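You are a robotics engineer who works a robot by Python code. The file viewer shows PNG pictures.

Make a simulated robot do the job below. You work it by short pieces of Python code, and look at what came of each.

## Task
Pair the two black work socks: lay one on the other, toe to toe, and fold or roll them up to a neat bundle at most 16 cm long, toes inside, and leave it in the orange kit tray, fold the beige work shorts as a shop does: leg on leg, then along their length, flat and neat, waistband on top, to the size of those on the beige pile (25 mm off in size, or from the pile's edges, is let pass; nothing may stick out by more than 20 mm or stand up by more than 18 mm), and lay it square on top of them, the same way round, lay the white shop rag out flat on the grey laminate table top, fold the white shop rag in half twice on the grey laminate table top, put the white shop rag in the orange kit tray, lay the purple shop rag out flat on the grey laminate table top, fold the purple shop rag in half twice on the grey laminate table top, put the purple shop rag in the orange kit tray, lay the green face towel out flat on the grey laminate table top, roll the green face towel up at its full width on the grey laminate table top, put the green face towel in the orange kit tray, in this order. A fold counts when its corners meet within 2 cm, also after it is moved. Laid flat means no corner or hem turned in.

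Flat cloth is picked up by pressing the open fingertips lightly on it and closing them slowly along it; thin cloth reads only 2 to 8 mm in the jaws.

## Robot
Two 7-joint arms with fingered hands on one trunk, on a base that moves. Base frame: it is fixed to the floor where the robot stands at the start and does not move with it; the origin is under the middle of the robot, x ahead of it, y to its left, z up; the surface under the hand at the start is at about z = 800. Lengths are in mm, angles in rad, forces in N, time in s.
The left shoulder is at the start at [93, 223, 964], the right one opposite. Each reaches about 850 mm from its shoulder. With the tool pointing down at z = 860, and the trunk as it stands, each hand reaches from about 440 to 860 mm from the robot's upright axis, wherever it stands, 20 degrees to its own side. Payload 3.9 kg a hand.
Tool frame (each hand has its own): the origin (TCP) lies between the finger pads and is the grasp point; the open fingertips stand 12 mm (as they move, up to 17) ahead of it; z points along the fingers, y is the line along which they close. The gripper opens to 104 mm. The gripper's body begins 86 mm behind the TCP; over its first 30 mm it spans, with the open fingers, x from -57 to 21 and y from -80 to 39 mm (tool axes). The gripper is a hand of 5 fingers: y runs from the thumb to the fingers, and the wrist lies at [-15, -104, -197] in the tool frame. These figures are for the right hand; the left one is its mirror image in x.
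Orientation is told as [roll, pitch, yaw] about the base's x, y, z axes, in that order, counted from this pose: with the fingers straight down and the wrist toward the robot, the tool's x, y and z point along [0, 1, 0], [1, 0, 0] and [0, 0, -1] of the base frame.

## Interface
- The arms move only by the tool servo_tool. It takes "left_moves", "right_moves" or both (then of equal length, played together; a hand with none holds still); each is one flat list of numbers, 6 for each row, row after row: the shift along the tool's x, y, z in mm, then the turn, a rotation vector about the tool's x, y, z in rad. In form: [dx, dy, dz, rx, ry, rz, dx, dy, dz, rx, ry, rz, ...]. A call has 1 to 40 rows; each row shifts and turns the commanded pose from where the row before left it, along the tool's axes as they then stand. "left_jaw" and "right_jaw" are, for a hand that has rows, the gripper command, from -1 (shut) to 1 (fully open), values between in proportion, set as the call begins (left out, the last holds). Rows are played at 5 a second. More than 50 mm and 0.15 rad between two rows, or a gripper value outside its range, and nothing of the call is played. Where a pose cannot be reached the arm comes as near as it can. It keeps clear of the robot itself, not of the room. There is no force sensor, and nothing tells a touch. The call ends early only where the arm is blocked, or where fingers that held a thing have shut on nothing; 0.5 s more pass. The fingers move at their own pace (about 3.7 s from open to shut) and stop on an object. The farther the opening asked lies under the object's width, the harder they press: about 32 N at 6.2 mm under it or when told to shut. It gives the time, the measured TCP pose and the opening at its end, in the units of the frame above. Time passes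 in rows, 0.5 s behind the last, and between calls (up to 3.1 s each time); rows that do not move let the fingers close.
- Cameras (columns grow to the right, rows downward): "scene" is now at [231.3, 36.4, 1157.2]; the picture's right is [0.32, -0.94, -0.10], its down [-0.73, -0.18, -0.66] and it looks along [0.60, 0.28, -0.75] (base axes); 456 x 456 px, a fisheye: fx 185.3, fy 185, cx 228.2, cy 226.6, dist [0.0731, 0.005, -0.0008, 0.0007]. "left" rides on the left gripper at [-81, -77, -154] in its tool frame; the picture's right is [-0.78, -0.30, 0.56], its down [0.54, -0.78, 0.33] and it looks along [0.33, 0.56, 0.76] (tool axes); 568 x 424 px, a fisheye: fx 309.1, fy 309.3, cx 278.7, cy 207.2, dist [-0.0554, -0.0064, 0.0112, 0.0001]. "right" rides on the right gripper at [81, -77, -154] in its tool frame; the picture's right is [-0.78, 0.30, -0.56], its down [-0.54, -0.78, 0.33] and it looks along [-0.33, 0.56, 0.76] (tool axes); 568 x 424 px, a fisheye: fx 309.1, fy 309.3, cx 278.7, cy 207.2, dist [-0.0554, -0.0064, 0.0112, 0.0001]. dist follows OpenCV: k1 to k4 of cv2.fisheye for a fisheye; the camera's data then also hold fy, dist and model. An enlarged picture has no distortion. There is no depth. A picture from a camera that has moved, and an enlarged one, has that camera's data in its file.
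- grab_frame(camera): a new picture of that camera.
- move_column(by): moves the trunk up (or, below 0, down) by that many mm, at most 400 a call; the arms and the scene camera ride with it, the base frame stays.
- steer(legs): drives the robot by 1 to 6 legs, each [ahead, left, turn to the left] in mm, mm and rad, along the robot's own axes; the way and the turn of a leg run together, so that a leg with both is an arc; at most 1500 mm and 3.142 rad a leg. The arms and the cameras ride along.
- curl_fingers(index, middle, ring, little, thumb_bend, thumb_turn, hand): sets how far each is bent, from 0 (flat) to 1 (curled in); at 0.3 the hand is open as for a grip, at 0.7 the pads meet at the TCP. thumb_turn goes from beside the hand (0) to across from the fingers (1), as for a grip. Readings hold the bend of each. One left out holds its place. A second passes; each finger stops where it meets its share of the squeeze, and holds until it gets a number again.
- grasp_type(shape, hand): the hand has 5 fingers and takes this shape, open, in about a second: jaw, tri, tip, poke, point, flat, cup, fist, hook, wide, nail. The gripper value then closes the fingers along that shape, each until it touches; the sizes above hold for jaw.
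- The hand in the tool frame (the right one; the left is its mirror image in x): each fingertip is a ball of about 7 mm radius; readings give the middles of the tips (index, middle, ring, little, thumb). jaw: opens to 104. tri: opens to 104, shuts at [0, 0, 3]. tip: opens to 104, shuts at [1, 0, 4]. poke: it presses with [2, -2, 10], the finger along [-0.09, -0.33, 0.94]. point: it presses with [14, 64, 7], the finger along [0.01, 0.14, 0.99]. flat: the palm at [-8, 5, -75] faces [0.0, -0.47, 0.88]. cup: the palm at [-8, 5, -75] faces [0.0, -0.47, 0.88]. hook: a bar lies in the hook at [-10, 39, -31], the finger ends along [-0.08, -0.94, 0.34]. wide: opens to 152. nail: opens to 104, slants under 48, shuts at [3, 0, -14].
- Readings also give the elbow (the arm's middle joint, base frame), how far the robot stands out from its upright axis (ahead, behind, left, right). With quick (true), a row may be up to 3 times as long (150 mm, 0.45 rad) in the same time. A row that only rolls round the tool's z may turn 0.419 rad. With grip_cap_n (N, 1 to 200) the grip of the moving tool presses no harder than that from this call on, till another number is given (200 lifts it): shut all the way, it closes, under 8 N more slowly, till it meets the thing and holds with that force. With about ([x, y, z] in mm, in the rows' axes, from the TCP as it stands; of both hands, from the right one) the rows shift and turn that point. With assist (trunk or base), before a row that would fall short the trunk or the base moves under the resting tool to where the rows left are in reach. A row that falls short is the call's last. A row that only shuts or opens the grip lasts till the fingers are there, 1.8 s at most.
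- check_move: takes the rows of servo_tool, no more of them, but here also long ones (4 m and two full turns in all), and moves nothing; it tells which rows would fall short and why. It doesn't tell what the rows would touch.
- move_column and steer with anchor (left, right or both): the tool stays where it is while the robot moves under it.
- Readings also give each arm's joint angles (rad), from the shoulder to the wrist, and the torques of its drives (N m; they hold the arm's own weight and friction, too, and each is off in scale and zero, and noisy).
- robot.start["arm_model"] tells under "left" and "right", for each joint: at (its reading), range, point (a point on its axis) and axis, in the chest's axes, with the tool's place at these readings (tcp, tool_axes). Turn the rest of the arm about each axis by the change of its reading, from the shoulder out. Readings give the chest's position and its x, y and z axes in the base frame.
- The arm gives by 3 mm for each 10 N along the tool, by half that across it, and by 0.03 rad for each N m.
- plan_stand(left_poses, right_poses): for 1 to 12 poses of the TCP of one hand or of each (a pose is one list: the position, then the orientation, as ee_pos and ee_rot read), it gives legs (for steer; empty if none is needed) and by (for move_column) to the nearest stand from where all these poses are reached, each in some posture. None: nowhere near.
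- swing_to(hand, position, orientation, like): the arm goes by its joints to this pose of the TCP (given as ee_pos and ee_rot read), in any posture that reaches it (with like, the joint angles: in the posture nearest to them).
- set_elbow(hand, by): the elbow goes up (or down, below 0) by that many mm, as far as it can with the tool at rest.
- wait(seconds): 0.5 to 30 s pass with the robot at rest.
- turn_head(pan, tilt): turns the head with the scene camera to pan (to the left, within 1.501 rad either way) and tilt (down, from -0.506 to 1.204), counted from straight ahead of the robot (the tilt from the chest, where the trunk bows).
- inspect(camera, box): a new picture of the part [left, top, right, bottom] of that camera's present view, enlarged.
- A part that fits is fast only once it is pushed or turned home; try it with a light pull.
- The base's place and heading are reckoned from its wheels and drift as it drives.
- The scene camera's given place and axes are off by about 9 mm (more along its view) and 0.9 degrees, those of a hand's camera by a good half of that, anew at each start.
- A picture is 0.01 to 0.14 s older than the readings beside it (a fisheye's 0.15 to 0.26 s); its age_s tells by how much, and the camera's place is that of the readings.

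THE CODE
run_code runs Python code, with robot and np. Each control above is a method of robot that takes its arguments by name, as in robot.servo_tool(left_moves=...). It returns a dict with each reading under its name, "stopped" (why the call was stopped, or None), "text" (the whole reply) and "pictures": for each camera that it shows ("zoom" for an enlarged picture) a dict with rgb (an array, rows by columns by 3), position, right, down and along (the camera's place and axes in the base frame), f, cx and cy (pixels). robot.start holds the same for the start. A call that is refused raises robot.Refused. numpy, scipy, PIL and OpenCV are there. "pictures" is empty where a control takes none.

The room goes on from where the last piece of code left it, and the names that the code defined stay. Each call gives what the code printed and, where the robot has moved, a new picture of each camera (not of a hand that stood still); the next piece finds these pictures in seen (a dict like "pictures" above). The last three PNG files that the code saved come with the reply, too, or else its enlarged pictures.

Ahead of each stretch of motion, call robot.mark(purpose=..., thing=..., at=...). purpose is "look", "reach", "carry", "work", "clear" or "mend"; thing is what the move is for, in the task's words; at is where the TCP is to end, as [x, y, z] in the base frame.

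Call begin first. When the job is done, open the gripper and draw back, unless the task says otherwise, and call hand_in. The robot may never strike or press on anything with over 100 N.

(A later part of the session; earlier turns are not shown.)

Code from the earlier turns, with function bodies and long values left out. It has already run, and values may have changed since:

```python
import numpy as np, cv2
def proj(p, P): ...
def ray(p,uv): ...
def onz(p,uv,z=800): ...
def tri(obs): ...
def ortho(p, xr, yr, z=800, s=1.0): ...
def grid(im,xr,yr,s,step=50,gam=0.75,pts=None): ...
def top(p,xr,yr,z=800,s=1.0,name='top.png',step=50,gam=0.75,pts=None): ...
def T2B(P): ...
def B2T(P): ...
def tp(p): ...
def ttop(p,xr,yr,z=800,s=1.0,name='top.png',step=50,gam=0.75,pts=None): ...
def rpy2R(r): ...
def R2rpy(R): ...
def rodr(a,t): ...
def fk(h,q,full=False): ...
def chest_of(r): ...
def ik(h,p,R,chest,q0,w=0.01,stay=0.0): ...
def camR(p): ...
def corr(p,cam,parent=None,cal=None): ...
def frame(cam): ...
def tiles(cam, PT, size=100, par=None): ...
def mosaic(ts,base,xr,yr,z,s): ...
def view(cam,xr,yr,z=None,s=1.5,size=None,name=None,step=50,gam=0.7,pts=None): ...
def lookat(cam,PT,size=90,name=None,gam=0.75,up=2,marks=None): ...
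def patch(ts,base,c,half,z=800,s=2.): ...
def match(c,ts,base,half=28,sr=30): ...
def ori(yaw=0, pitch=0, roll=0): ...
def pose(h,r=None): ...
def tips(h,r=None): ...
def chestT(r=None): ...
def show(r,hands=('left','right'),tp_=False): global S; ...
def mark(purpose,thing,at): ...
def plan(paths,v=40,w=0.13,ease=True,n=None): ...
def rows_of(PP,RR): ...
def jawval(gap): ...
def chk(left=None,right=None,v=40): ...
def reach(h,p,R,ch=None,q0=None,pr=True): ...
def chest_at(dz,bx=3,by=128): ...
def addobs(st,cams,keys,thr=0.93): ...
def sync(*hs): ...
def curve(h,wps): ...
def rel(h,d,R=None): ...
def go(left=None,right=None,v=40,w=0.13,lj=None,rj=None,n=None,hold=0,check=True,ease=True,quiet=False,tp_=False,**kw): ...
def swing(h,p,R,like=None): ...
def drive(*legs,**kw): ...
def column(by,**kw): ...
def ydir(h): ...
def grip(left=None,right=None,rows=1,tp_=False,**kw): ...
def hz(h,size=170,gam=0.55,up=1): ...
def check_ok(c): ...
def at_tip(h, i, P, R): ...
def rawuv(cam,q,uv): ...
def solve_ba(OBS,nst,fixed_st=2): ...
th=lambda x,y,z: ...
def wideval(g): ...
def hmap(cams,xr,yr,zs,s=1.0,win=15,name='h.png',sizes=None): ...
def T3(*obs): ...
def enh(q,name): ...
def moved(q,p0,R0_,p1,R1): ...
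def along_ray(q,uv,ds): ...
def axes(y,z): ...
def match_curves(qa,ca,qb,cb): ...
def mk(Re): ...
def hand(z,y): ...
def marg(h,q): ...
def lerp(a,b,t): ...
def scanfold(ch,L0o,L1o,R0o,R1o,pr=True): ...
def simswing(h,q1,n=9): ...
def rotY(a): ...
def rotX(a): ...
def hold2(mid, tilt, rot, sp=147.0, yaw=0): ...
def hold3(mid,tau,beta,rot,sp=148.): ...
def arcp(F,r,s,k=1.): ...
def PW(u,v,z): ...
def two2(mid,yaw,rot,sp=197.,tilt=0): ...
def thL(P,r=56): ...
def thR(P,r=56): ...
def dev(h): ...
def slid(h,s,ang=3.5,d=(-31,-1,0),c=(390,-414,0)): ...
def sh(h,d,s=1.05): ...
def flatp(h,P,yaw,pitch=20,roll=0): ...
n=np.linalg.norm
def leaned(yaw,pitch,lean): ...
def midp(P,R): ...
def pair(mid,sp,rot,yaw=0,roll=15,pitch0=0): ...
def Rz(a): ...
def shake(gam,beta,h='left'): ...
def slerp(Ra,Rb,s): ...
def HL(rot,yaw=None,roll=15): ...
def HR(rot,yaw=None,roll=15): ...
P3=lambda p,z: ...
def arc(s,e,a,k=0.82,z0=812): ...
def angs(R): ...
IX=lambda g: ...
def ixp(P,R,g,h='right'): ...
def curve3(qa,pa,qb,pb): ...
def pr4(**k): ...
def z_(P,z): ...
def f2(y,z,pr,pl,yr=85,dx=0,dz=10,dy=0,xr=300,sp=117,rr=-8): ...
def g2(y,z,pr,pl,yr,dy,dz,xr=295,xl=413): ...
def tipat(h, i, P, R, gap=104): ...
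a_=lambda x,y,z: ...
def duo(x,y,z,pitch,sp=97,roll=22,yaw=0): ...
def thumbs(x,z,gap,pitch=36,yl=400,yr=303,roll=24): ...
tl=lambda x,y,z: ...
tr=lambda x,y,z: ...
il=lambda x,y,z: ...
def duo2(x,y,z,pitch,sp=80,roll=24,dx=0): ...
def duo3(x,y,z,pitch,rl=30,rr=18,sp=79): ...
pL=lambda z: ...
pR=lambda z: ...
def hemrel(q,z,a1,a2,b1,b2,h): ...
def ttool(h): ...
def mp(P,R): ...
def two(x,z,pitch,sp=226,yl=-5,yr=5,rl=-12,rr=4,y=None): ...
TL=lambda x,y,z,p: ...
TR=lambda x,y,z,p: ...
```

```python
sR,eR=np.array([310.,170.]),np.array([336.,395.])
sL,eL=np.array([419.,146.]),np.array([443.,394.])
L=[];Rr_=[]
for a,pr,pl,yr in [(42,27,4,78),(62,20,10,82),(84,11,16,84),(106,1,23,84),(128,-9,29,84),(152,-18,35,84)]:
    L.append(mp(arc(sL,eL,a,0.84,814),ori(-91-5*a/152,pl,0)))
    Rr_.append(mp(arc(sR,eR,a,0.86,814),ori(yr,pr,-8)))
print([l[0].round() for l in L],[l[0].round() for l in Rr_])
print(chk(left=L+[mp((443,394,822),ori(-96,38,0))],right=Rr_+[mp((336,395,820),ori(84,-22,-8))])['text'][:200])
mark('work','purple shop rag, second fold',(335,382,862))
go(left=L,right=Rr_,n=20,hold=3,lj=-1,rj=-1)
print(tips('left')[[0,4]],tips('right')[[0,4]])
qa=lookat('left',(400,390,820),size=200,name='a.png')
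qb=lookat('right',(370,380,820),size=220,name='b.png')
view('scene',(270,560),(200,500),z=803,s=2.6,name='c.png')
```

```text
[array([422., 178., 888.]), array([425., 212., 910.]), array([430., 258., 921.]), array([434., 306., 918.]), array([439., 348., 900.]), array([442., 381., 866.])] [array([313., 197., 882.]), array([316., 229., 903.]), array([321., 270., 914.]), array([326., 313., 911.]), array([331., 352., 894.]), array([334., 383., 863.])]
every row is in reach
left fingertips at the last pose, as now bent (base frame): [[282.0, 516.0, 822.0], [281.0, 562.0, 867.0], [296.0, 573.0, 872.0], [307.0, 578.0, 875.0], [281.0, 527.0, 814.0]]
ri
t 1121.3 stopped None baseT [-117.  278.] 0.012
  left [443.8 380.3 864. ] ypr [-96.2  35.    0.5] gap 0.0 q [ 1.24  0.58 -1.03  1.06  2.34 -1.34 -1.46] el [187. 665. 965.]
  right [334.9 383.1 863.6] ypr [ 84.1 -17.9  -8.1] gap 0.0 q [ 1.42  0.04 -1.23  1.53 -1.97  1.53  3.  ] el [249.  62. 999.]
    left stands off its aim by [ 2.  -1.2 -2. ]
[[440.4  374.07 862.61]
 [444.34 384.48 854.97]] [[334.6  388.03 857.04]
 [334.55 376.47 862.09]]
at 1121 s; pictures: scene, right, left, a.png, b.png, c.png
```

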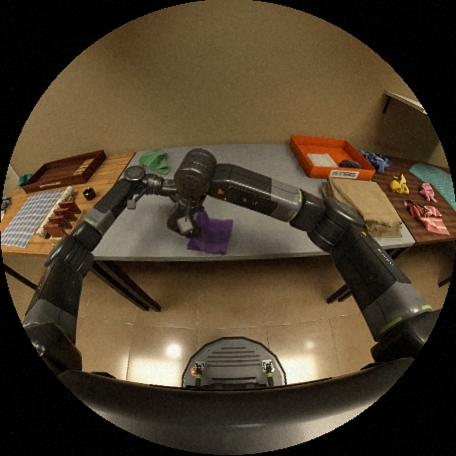

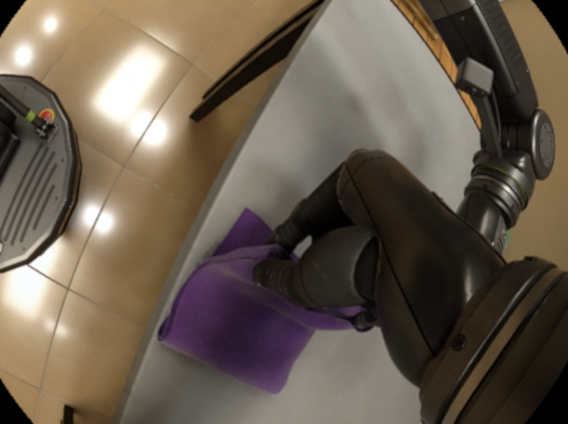

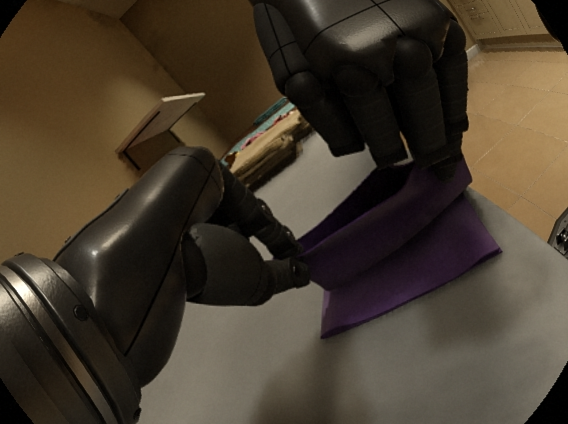

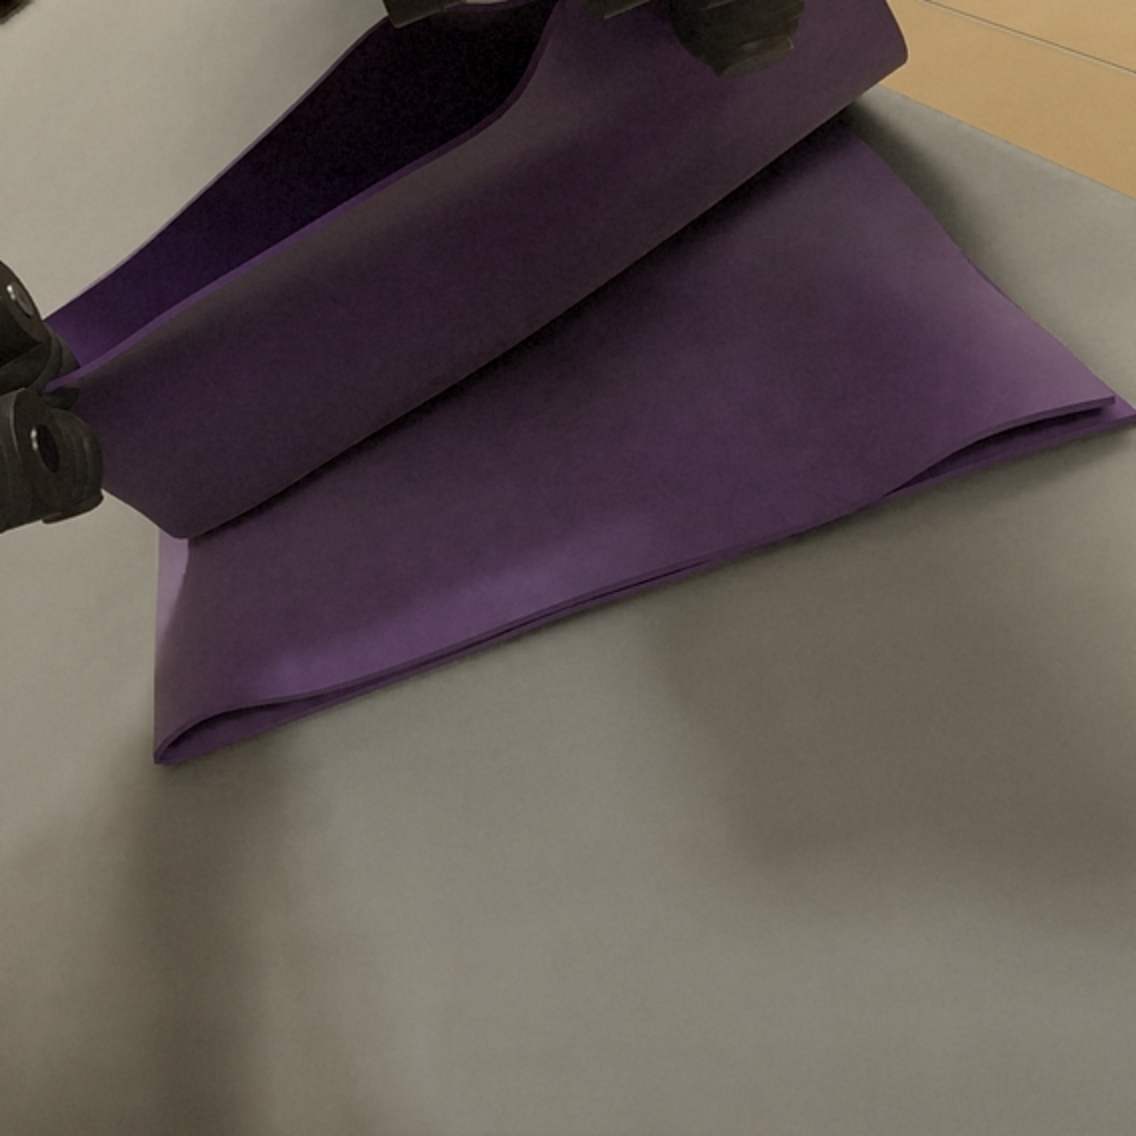

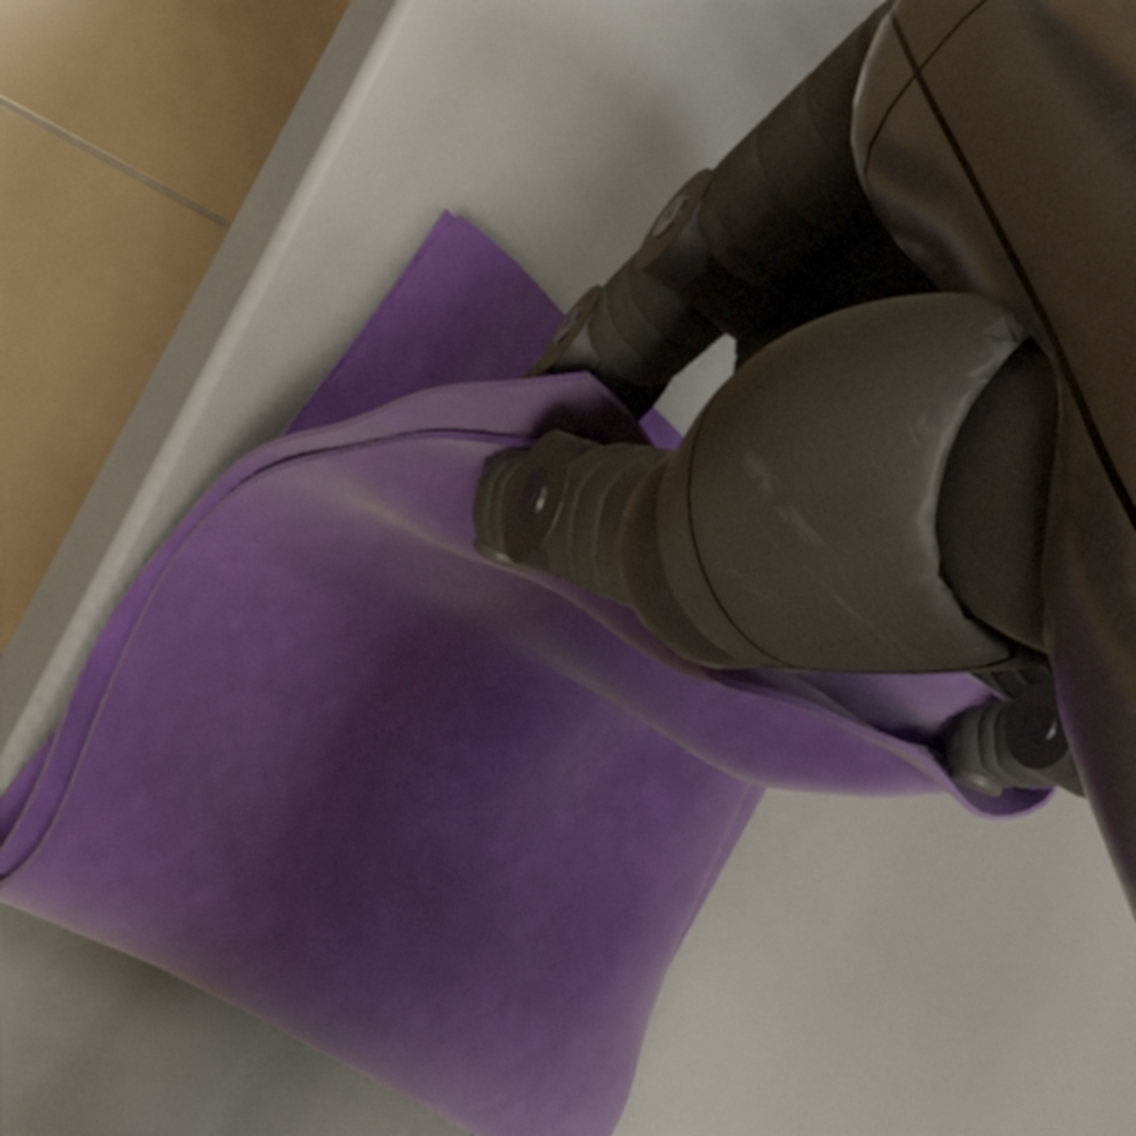

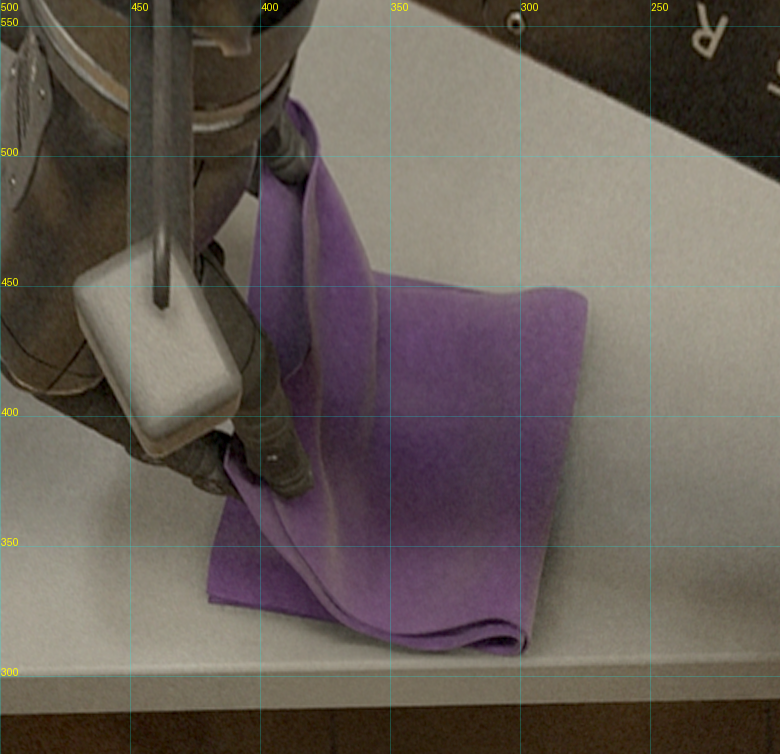

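```python
print('lower near-left',onz(qa,(1134,415),801).round(1),onz(qb,(446,211),801).round(1),'far-left',onz(qa,(157,762),801).round(1))
L=[mp((439,345,895),ori(-95,28,0)),mp((433,290,920),ori(-94,18,0))]
Rr_=[mp((331,350,888),ori(84,-12,-8)),mp((324,298,908),ori(84,-2,-8))]
print(chk(left=L,right=Rr_)['text'][:100])
mark('mend','purple shop rag, second fold',(324,298,908))
go(left=L,right=Rr_,n=8,hold=3)
qa=lookat('left',(380,300,830),size=220,name='a.png')
qb=lookat('right',(340,300,830),size=220,name='b.png')
view('scene',(270,560),(200,500),z=803,s=2.6,name='c.png')
```

```text
lower near-left [329.2 418.2 801. ] [329.7 419.7 801. ] far-left [464.9 389.8 801. ]
every row is in reach
left fingertips at the last pose, as now bent (base frame): [[308.0, 414.0, 91
t 1124.5 stopped None baseT [-117.  278.] 0.012
  left [434.2 290.8 921.4] ypr [-94.2  18.2   0.5] gap 0.0 q [ 1.5   0.48 -1.24  1.27  2.11 -1.15 -1.02] el [ 222.  635. 1031.]
  right [324.8 298.5 912.2] ypr [84.1 -2.  -8.2] gap 0.0 q [ 1.31  0.4  -1.    1.91 -1.85  1.43  2.97] el [222. -56. 978.]
at 1125 s; pictures: scene, right, left, a.png, b.png, c.png
```

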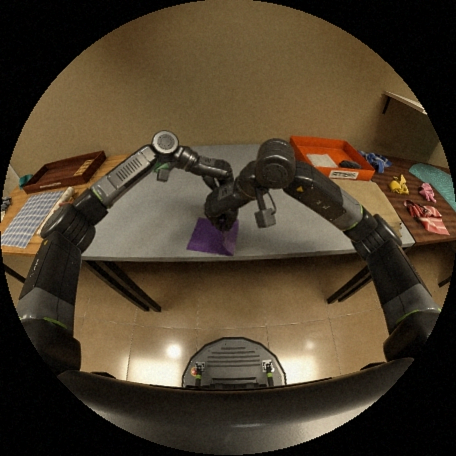

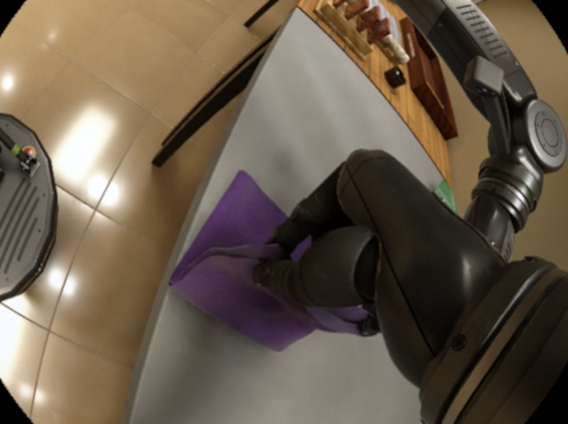

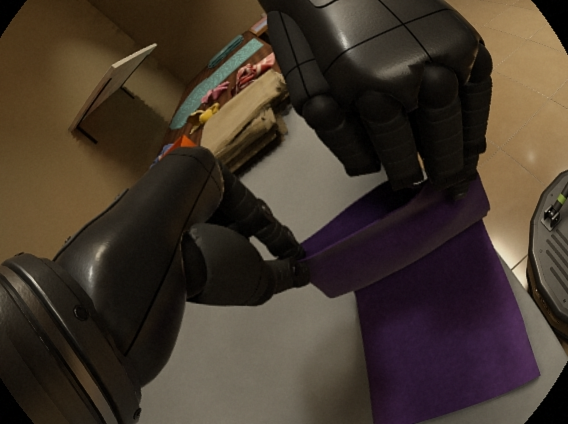

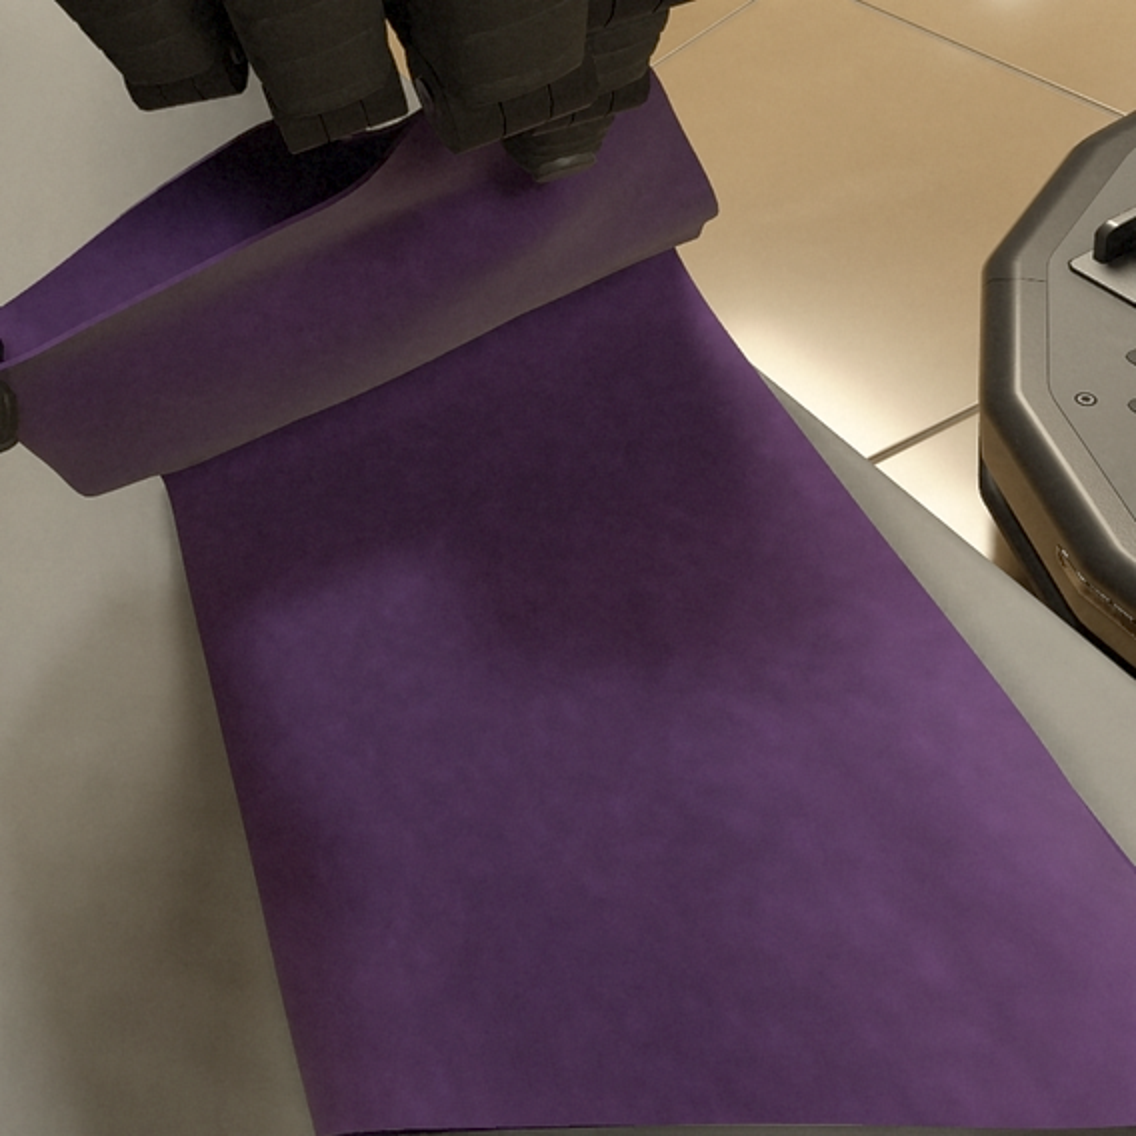

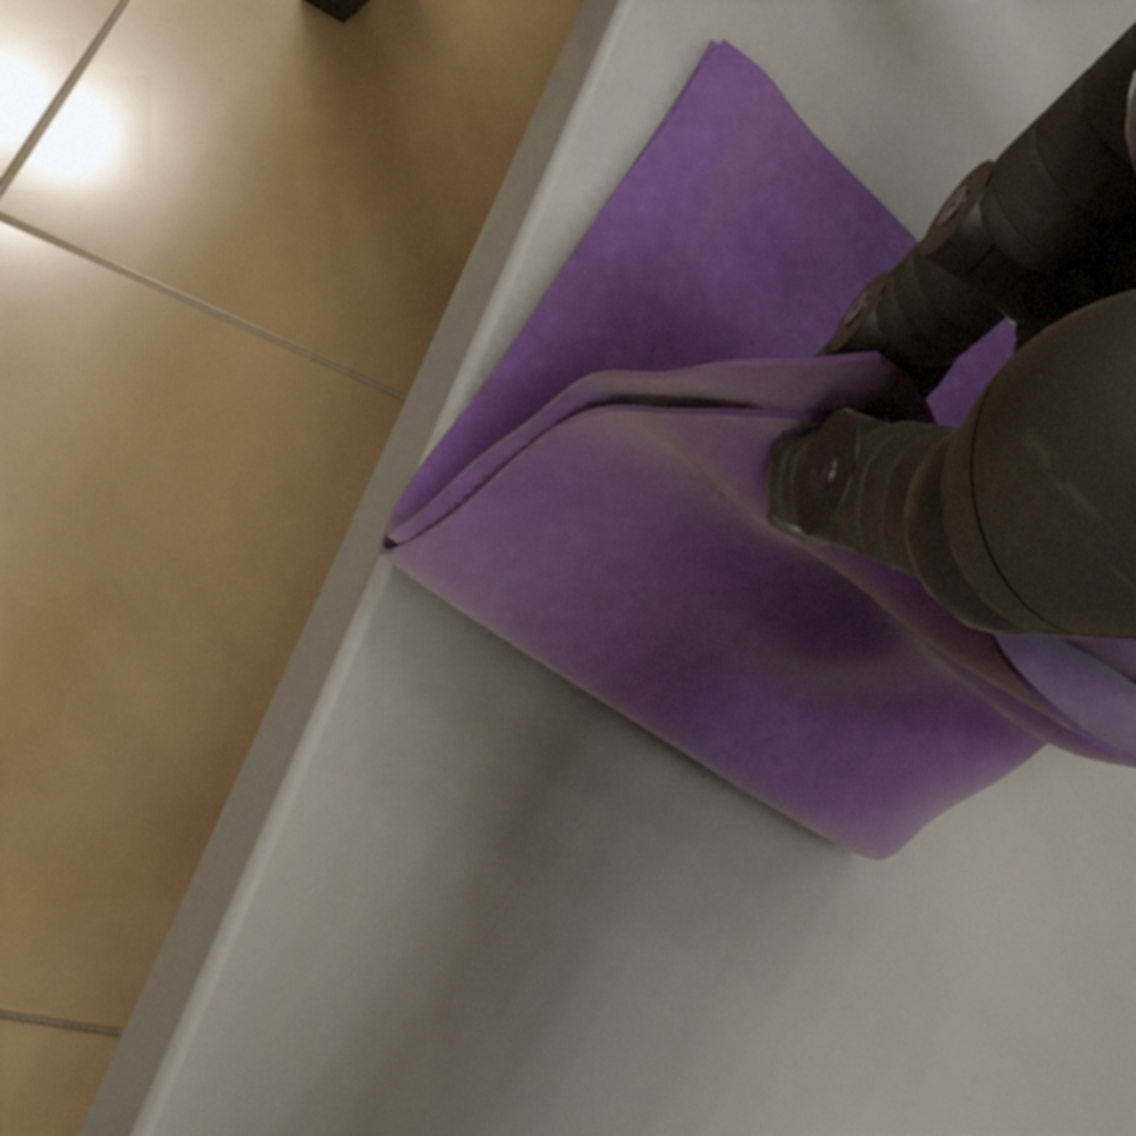

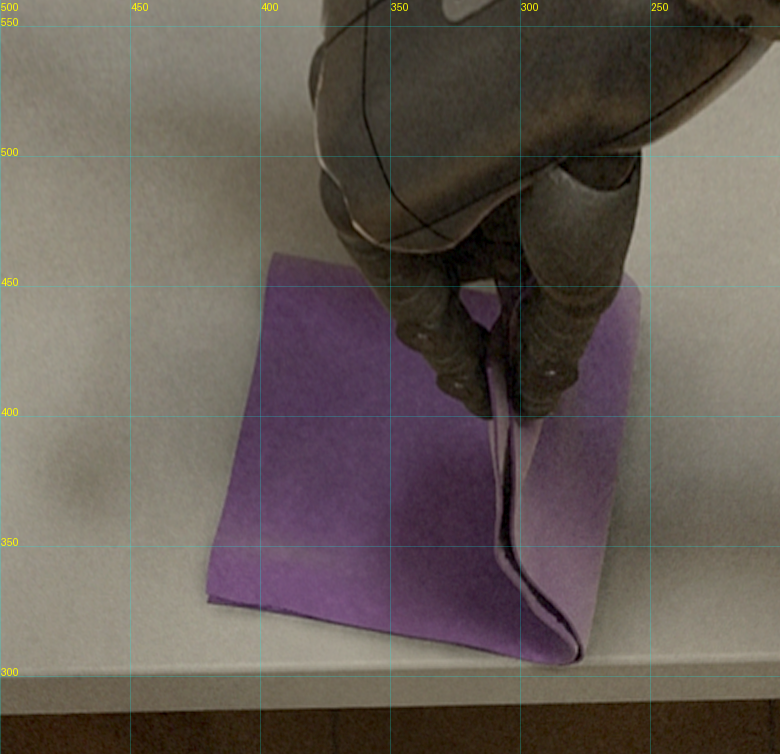

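```python
L=[mp((437,308,897),ori(-96,23,0)),mp((441,336,870),ori(-98,29,0)),mp((444,359,846),ori(-99,34,0)),mp((446,375,830),ori(-100,38,0))]
Rr_=[mp((327,322,887),ori(83,-8,-8)),mp((331,350,862),ori(82,-14,-8)),mp((334,372,841),ori(81,-19,-8)),mp((337,386,827),ori(80,-22,-8))]
print(chk(left=L,right=Rr_)['text'][:100])
mark('work','purple shop rag, second fold',(337,386,830))
go(left=L,right=Rr_,n=12,hold=3)
print(tips('left')[[0,4]],tips('right')[[0,4]])
qa=lookat('left',(400,390,815),size=170,name='a.png')
qb=lookat('right',(350,350,815),size=200,name='b.png')
view('scene',(270,560),(200,500),z=803,s=2.6,name='c.png')
```

```text
every row is in reach
left fingertips at the last pose, as now bent (base frame): [[291.0, 499.0, 83
t 1128.3 stopped None baseT [-117.  278.] 0.012
  left [447.9 376.4 830.2] ypr [-100.5   37.9    0.4] gap 0.0 q [ 1.23  0.46 -1.04  0.82  2.37 -1.48 -1.63] el [200. 633. 955.]
  right [337.8 387.  831.6] ypr [ 80.  -22.   -8.2] gap 0.0 q [ 1.33 -0.04 -1.2   1.45 -2.11  1.61  3.01] el [239.  86. 972.]
    left stands off its aim by [ 1.5 -0.7 -2.6]
[[444.34 370.97 828.51]
 [447.27 379.69 821.32]] [[338.89 392.72 823.59]
 [337.36 379.24 830.39]]
at 1128 s; pictures: scene, right, left, a.png, b.png, c.png
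```

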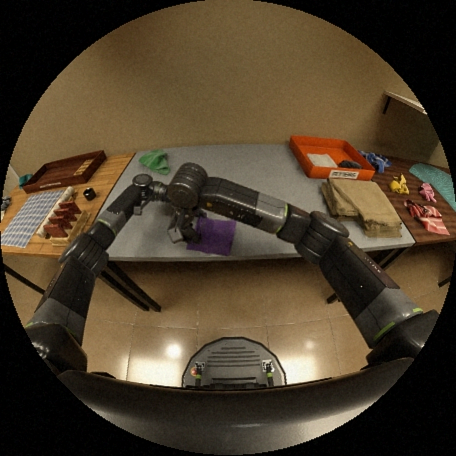

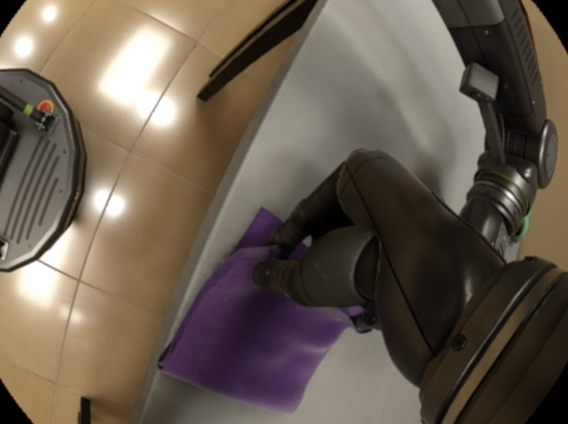

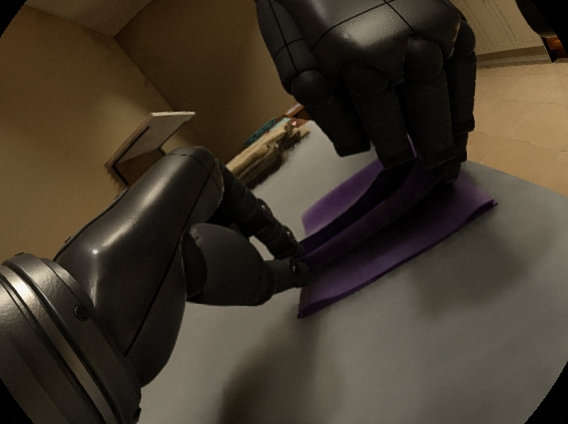

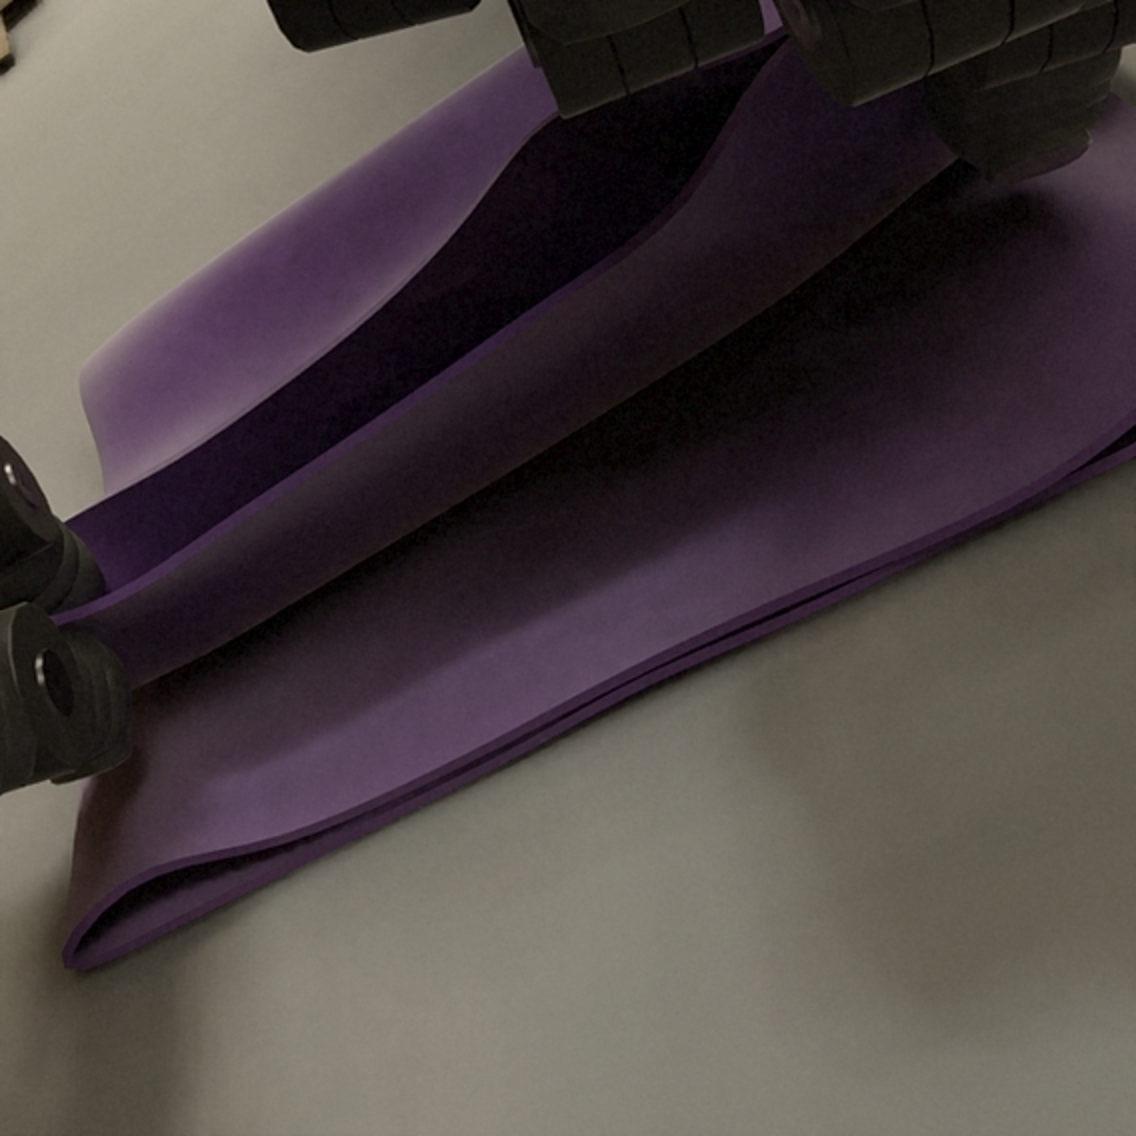

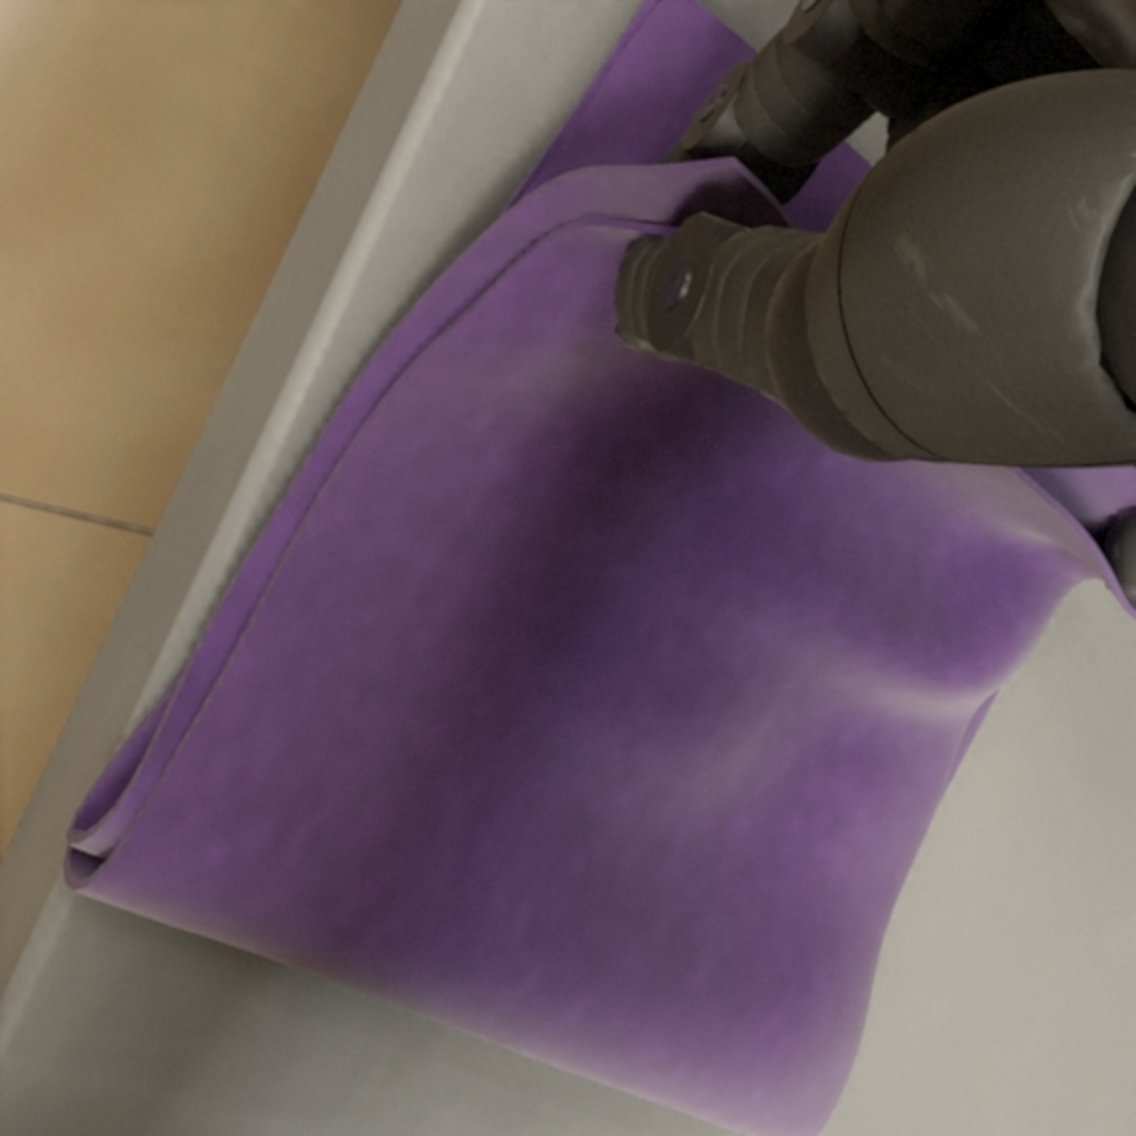

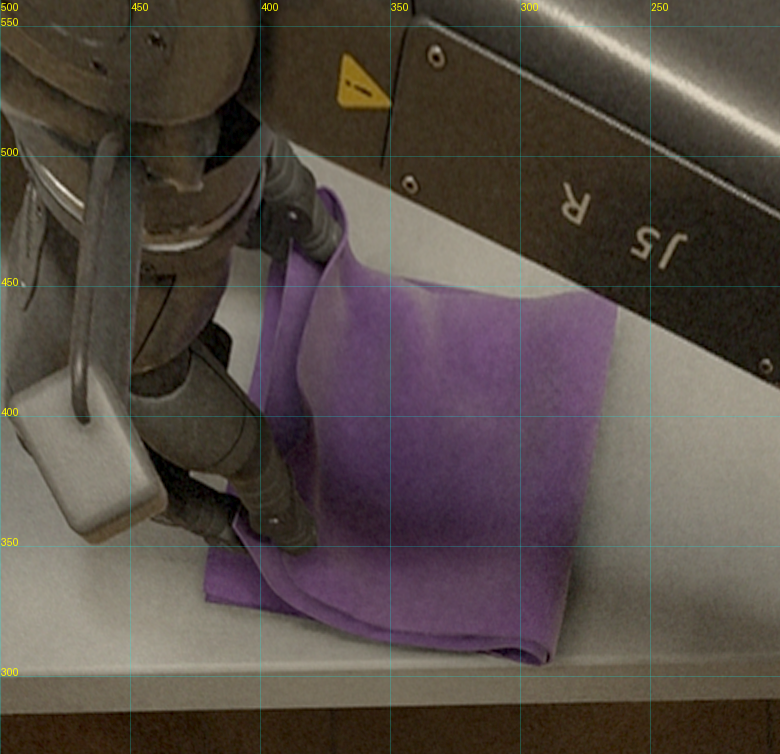

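```python
RLz=ori(-100,39,0);RRz=ori(80,-22,-8)
go(left=[mp((446,380.5,824),RLz)],right=[mp((338,393,820),RRz)],n=2,hold=1,quiet=True)
print(tips('left')[[0,4]],tips('right')[[0,4]])
mark('clear','purple shop rag',(348,445,850))
go(left=[mp((447,386,826),RLz)],right=[mp((339,399,821),RRz)],n=2,hold=1,lj=jawval(16),rj=jawval(16),grip_cap_n=200,quiet=True)
print(tips('left')[[0,4]],tips('right')[[0,4]])
L=[mp((451,408,828),RLz),mp((456,436,836),RLz),mp((460,462,862),ori(-98,32,0))]
Rr_=[mp((343,420,822),RRz),mp((347,443,828),RRz),mp((350,455,860),ori(78,-16,-8))]
print(chk(left=L,right=Rr_)['text'][:100])
go(left=L,right=Rr_,n=9,hold=4)
qa=lookat('left',(390,380,805),size=190,name='a.png')
qb=lookat('right',(370,350,805),size=220,name='b.png')
view('scene',(270,560),(200,500),z=805,s=2.6,name='c.png')
```

```text
left stands off its aim by [ 1.5 -0.4 -2.2]
[[443.9  376.1  823.41]
 [447.26 385.36 815.55]] [[339.74 399.42 816.48]
 [338.21 385.95 823.3 ]]
    left stands off its aim by [ 1.6 -0.7 -2.5]
[[446.41 377.79 830.19]
 [449.16 394.73 819.12]] [[341.87 413.34 815.41]
 [337.17 383.98 829.13]]
every row is in reach
left fingertips at the last pose, as now bent (base frame): [[275.0, 585.0, 86
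t 1134.0 stopped None baseT [-117.  278.] 0.012
  left [461.6 463.  862.2] ypr [-98.2  32.2   0.4] gap 16.7 q [ 1.33  0.57 -1.04  0.76  2.33 -1.6  -1.6 ] el [197. 662. 989.]
  right [350.9 455.7 864.5] ypr [ 78.  -15.9  -8. ] gap 15.2 q [ 1.39 -0.2  -1.14  1.26 -2.14  1.54  3.02] el [236. 137. 991.]
    left stands off its aim by [ 1.3 -0.9 -2.8]
at 1134 s; pictures: scene, right, left, a.png, b.png, c.png
```

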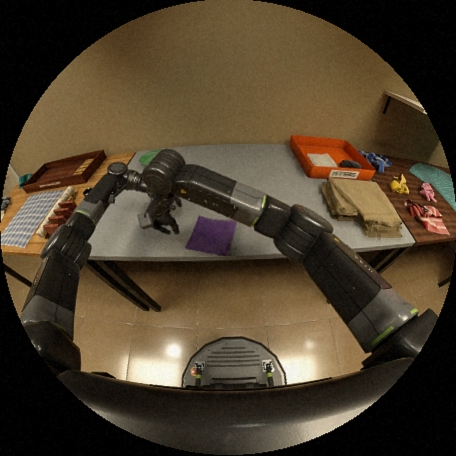

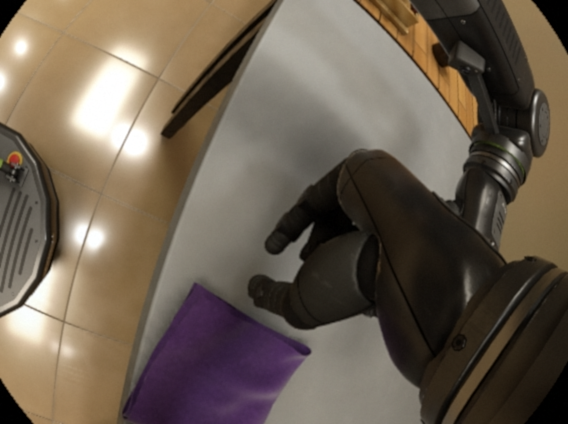

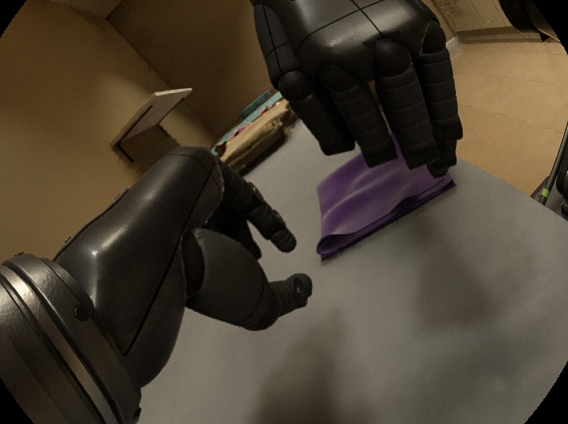

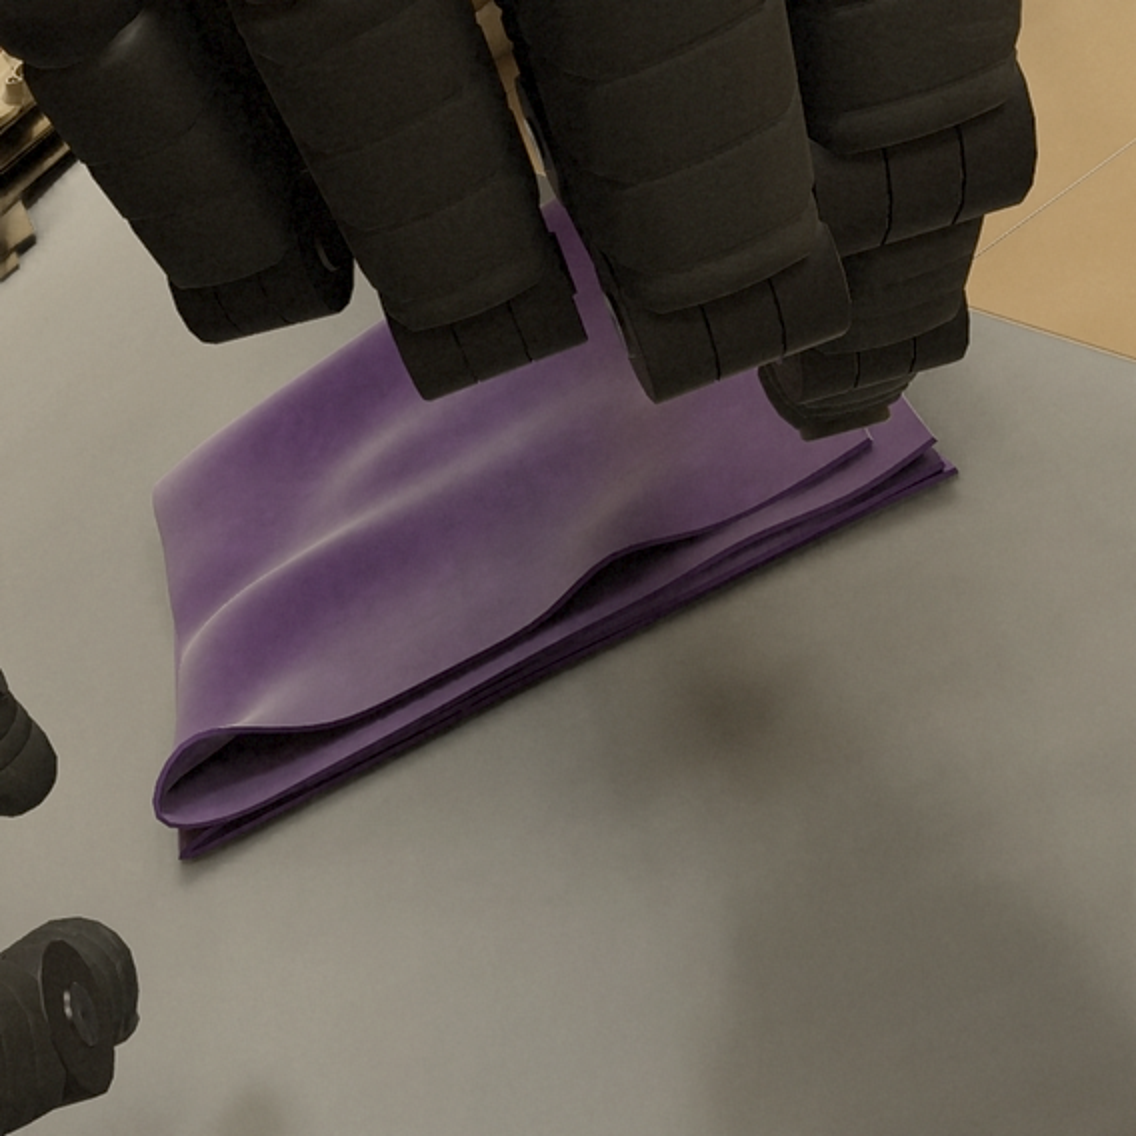

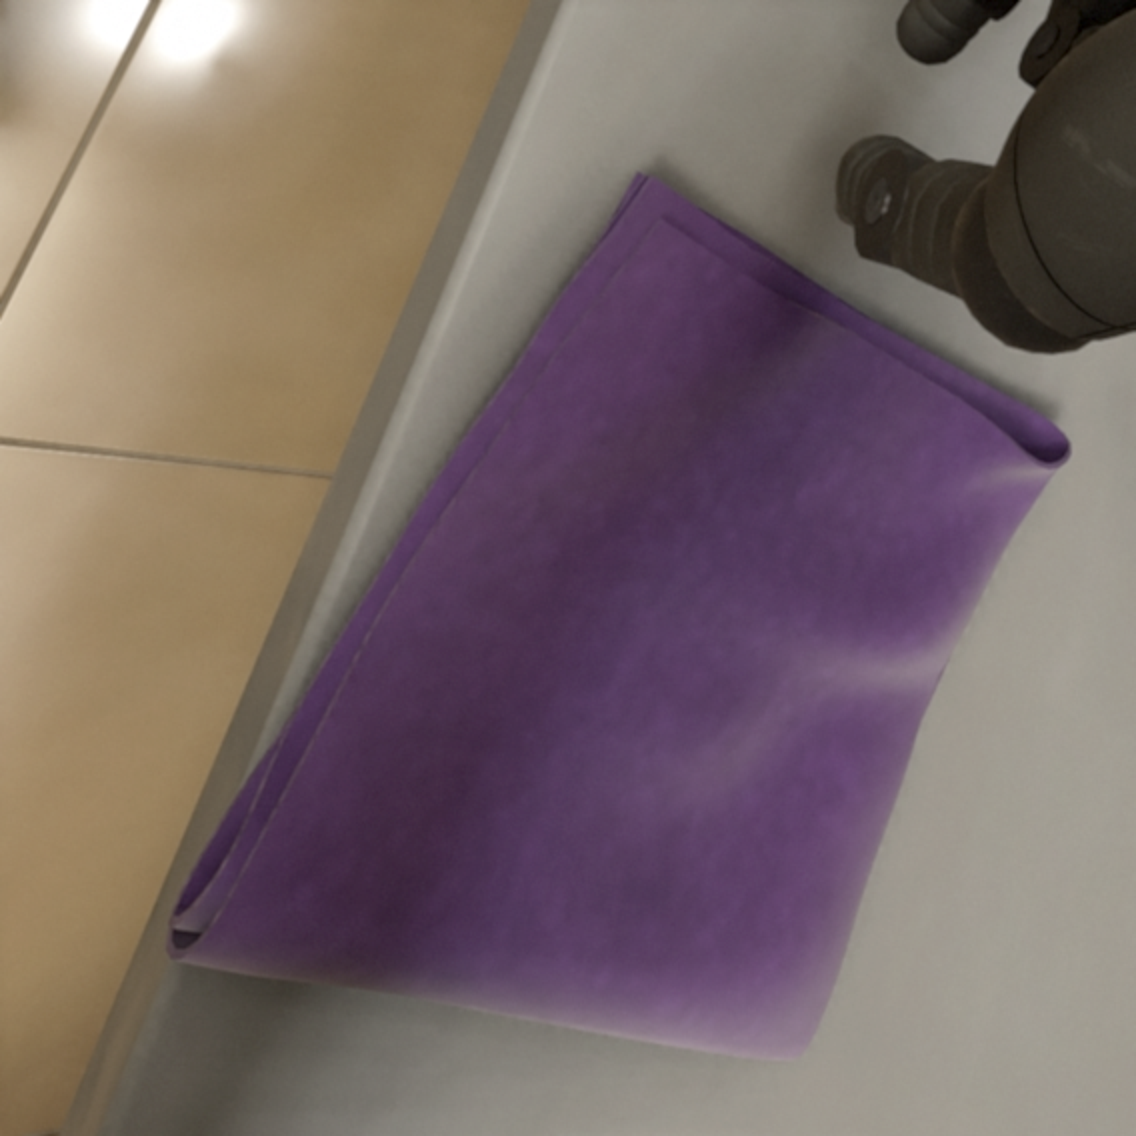

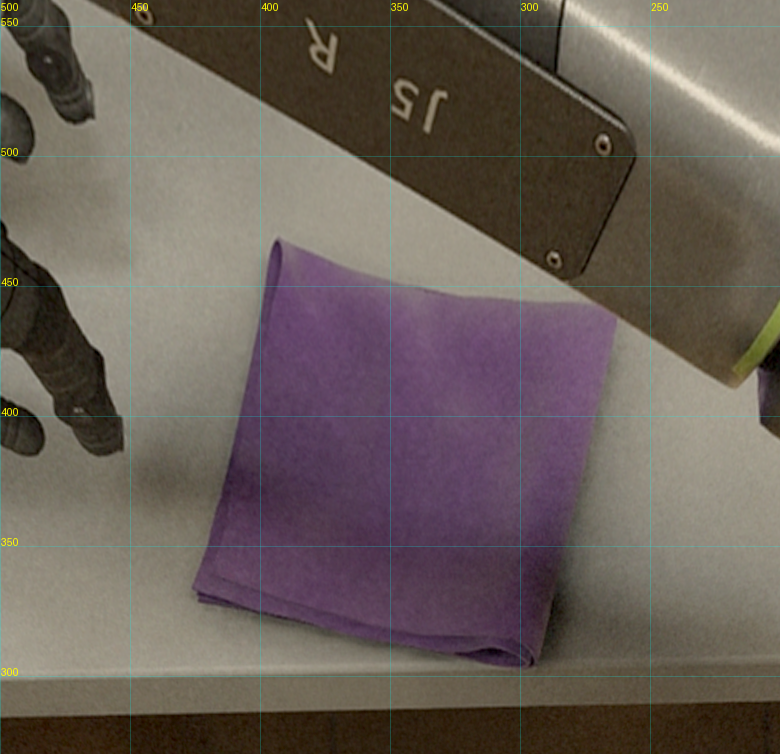

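```python
c1=T3((qa,(872,438)),(qb,(663,217)));c2=T3((qa,(936,440)),(qb,(647,177)));c3=T3((qa,(943,467)),(qb,(640,173)))
c4=onz(qa,(958,472),800.8);print(c4)
print([round(float(n(a-b)),1) for a,b in [(c1,c2),(c1,c3),(c1,c4),(c2,c4)]])
print('crease near',onz(qb,(172,945),806),'crease far',onz(qb,(803,1055),808),'far-left top',T3((qa,(155,810)),(qb,(1068,452))),'far-left low',onz(qa,(182,858),801))
print('edge',onz(qb,(330,570),798),onz(qb,(540,50),798),onz(qb,(130,1040),798))
```

```text
[336.  418.  809.2] [0.4 0.4]
[330.7 424.3 806.9] [0.2 0.2]
[331.2 424.  801.8] [0.1 0.1]
[330.46 425.44 800.8 ]
[8.5, 10.6, 12.5, 6.3]
[462.5 389.  810.5] [0.1 0.1]
crease near [303.27 289.39 806.  ] crease far [436.68 259.85 808.  ] far-left top [462.5  389.04 810.53] far-left low [464.18 392.5  801.  ]
edge [305.13 342.73 798.  ] [303.06 441.08 798.  ] [305.11 270.24 798.  ]
at 1134 s; pictures: none, as the robot has not moved
```

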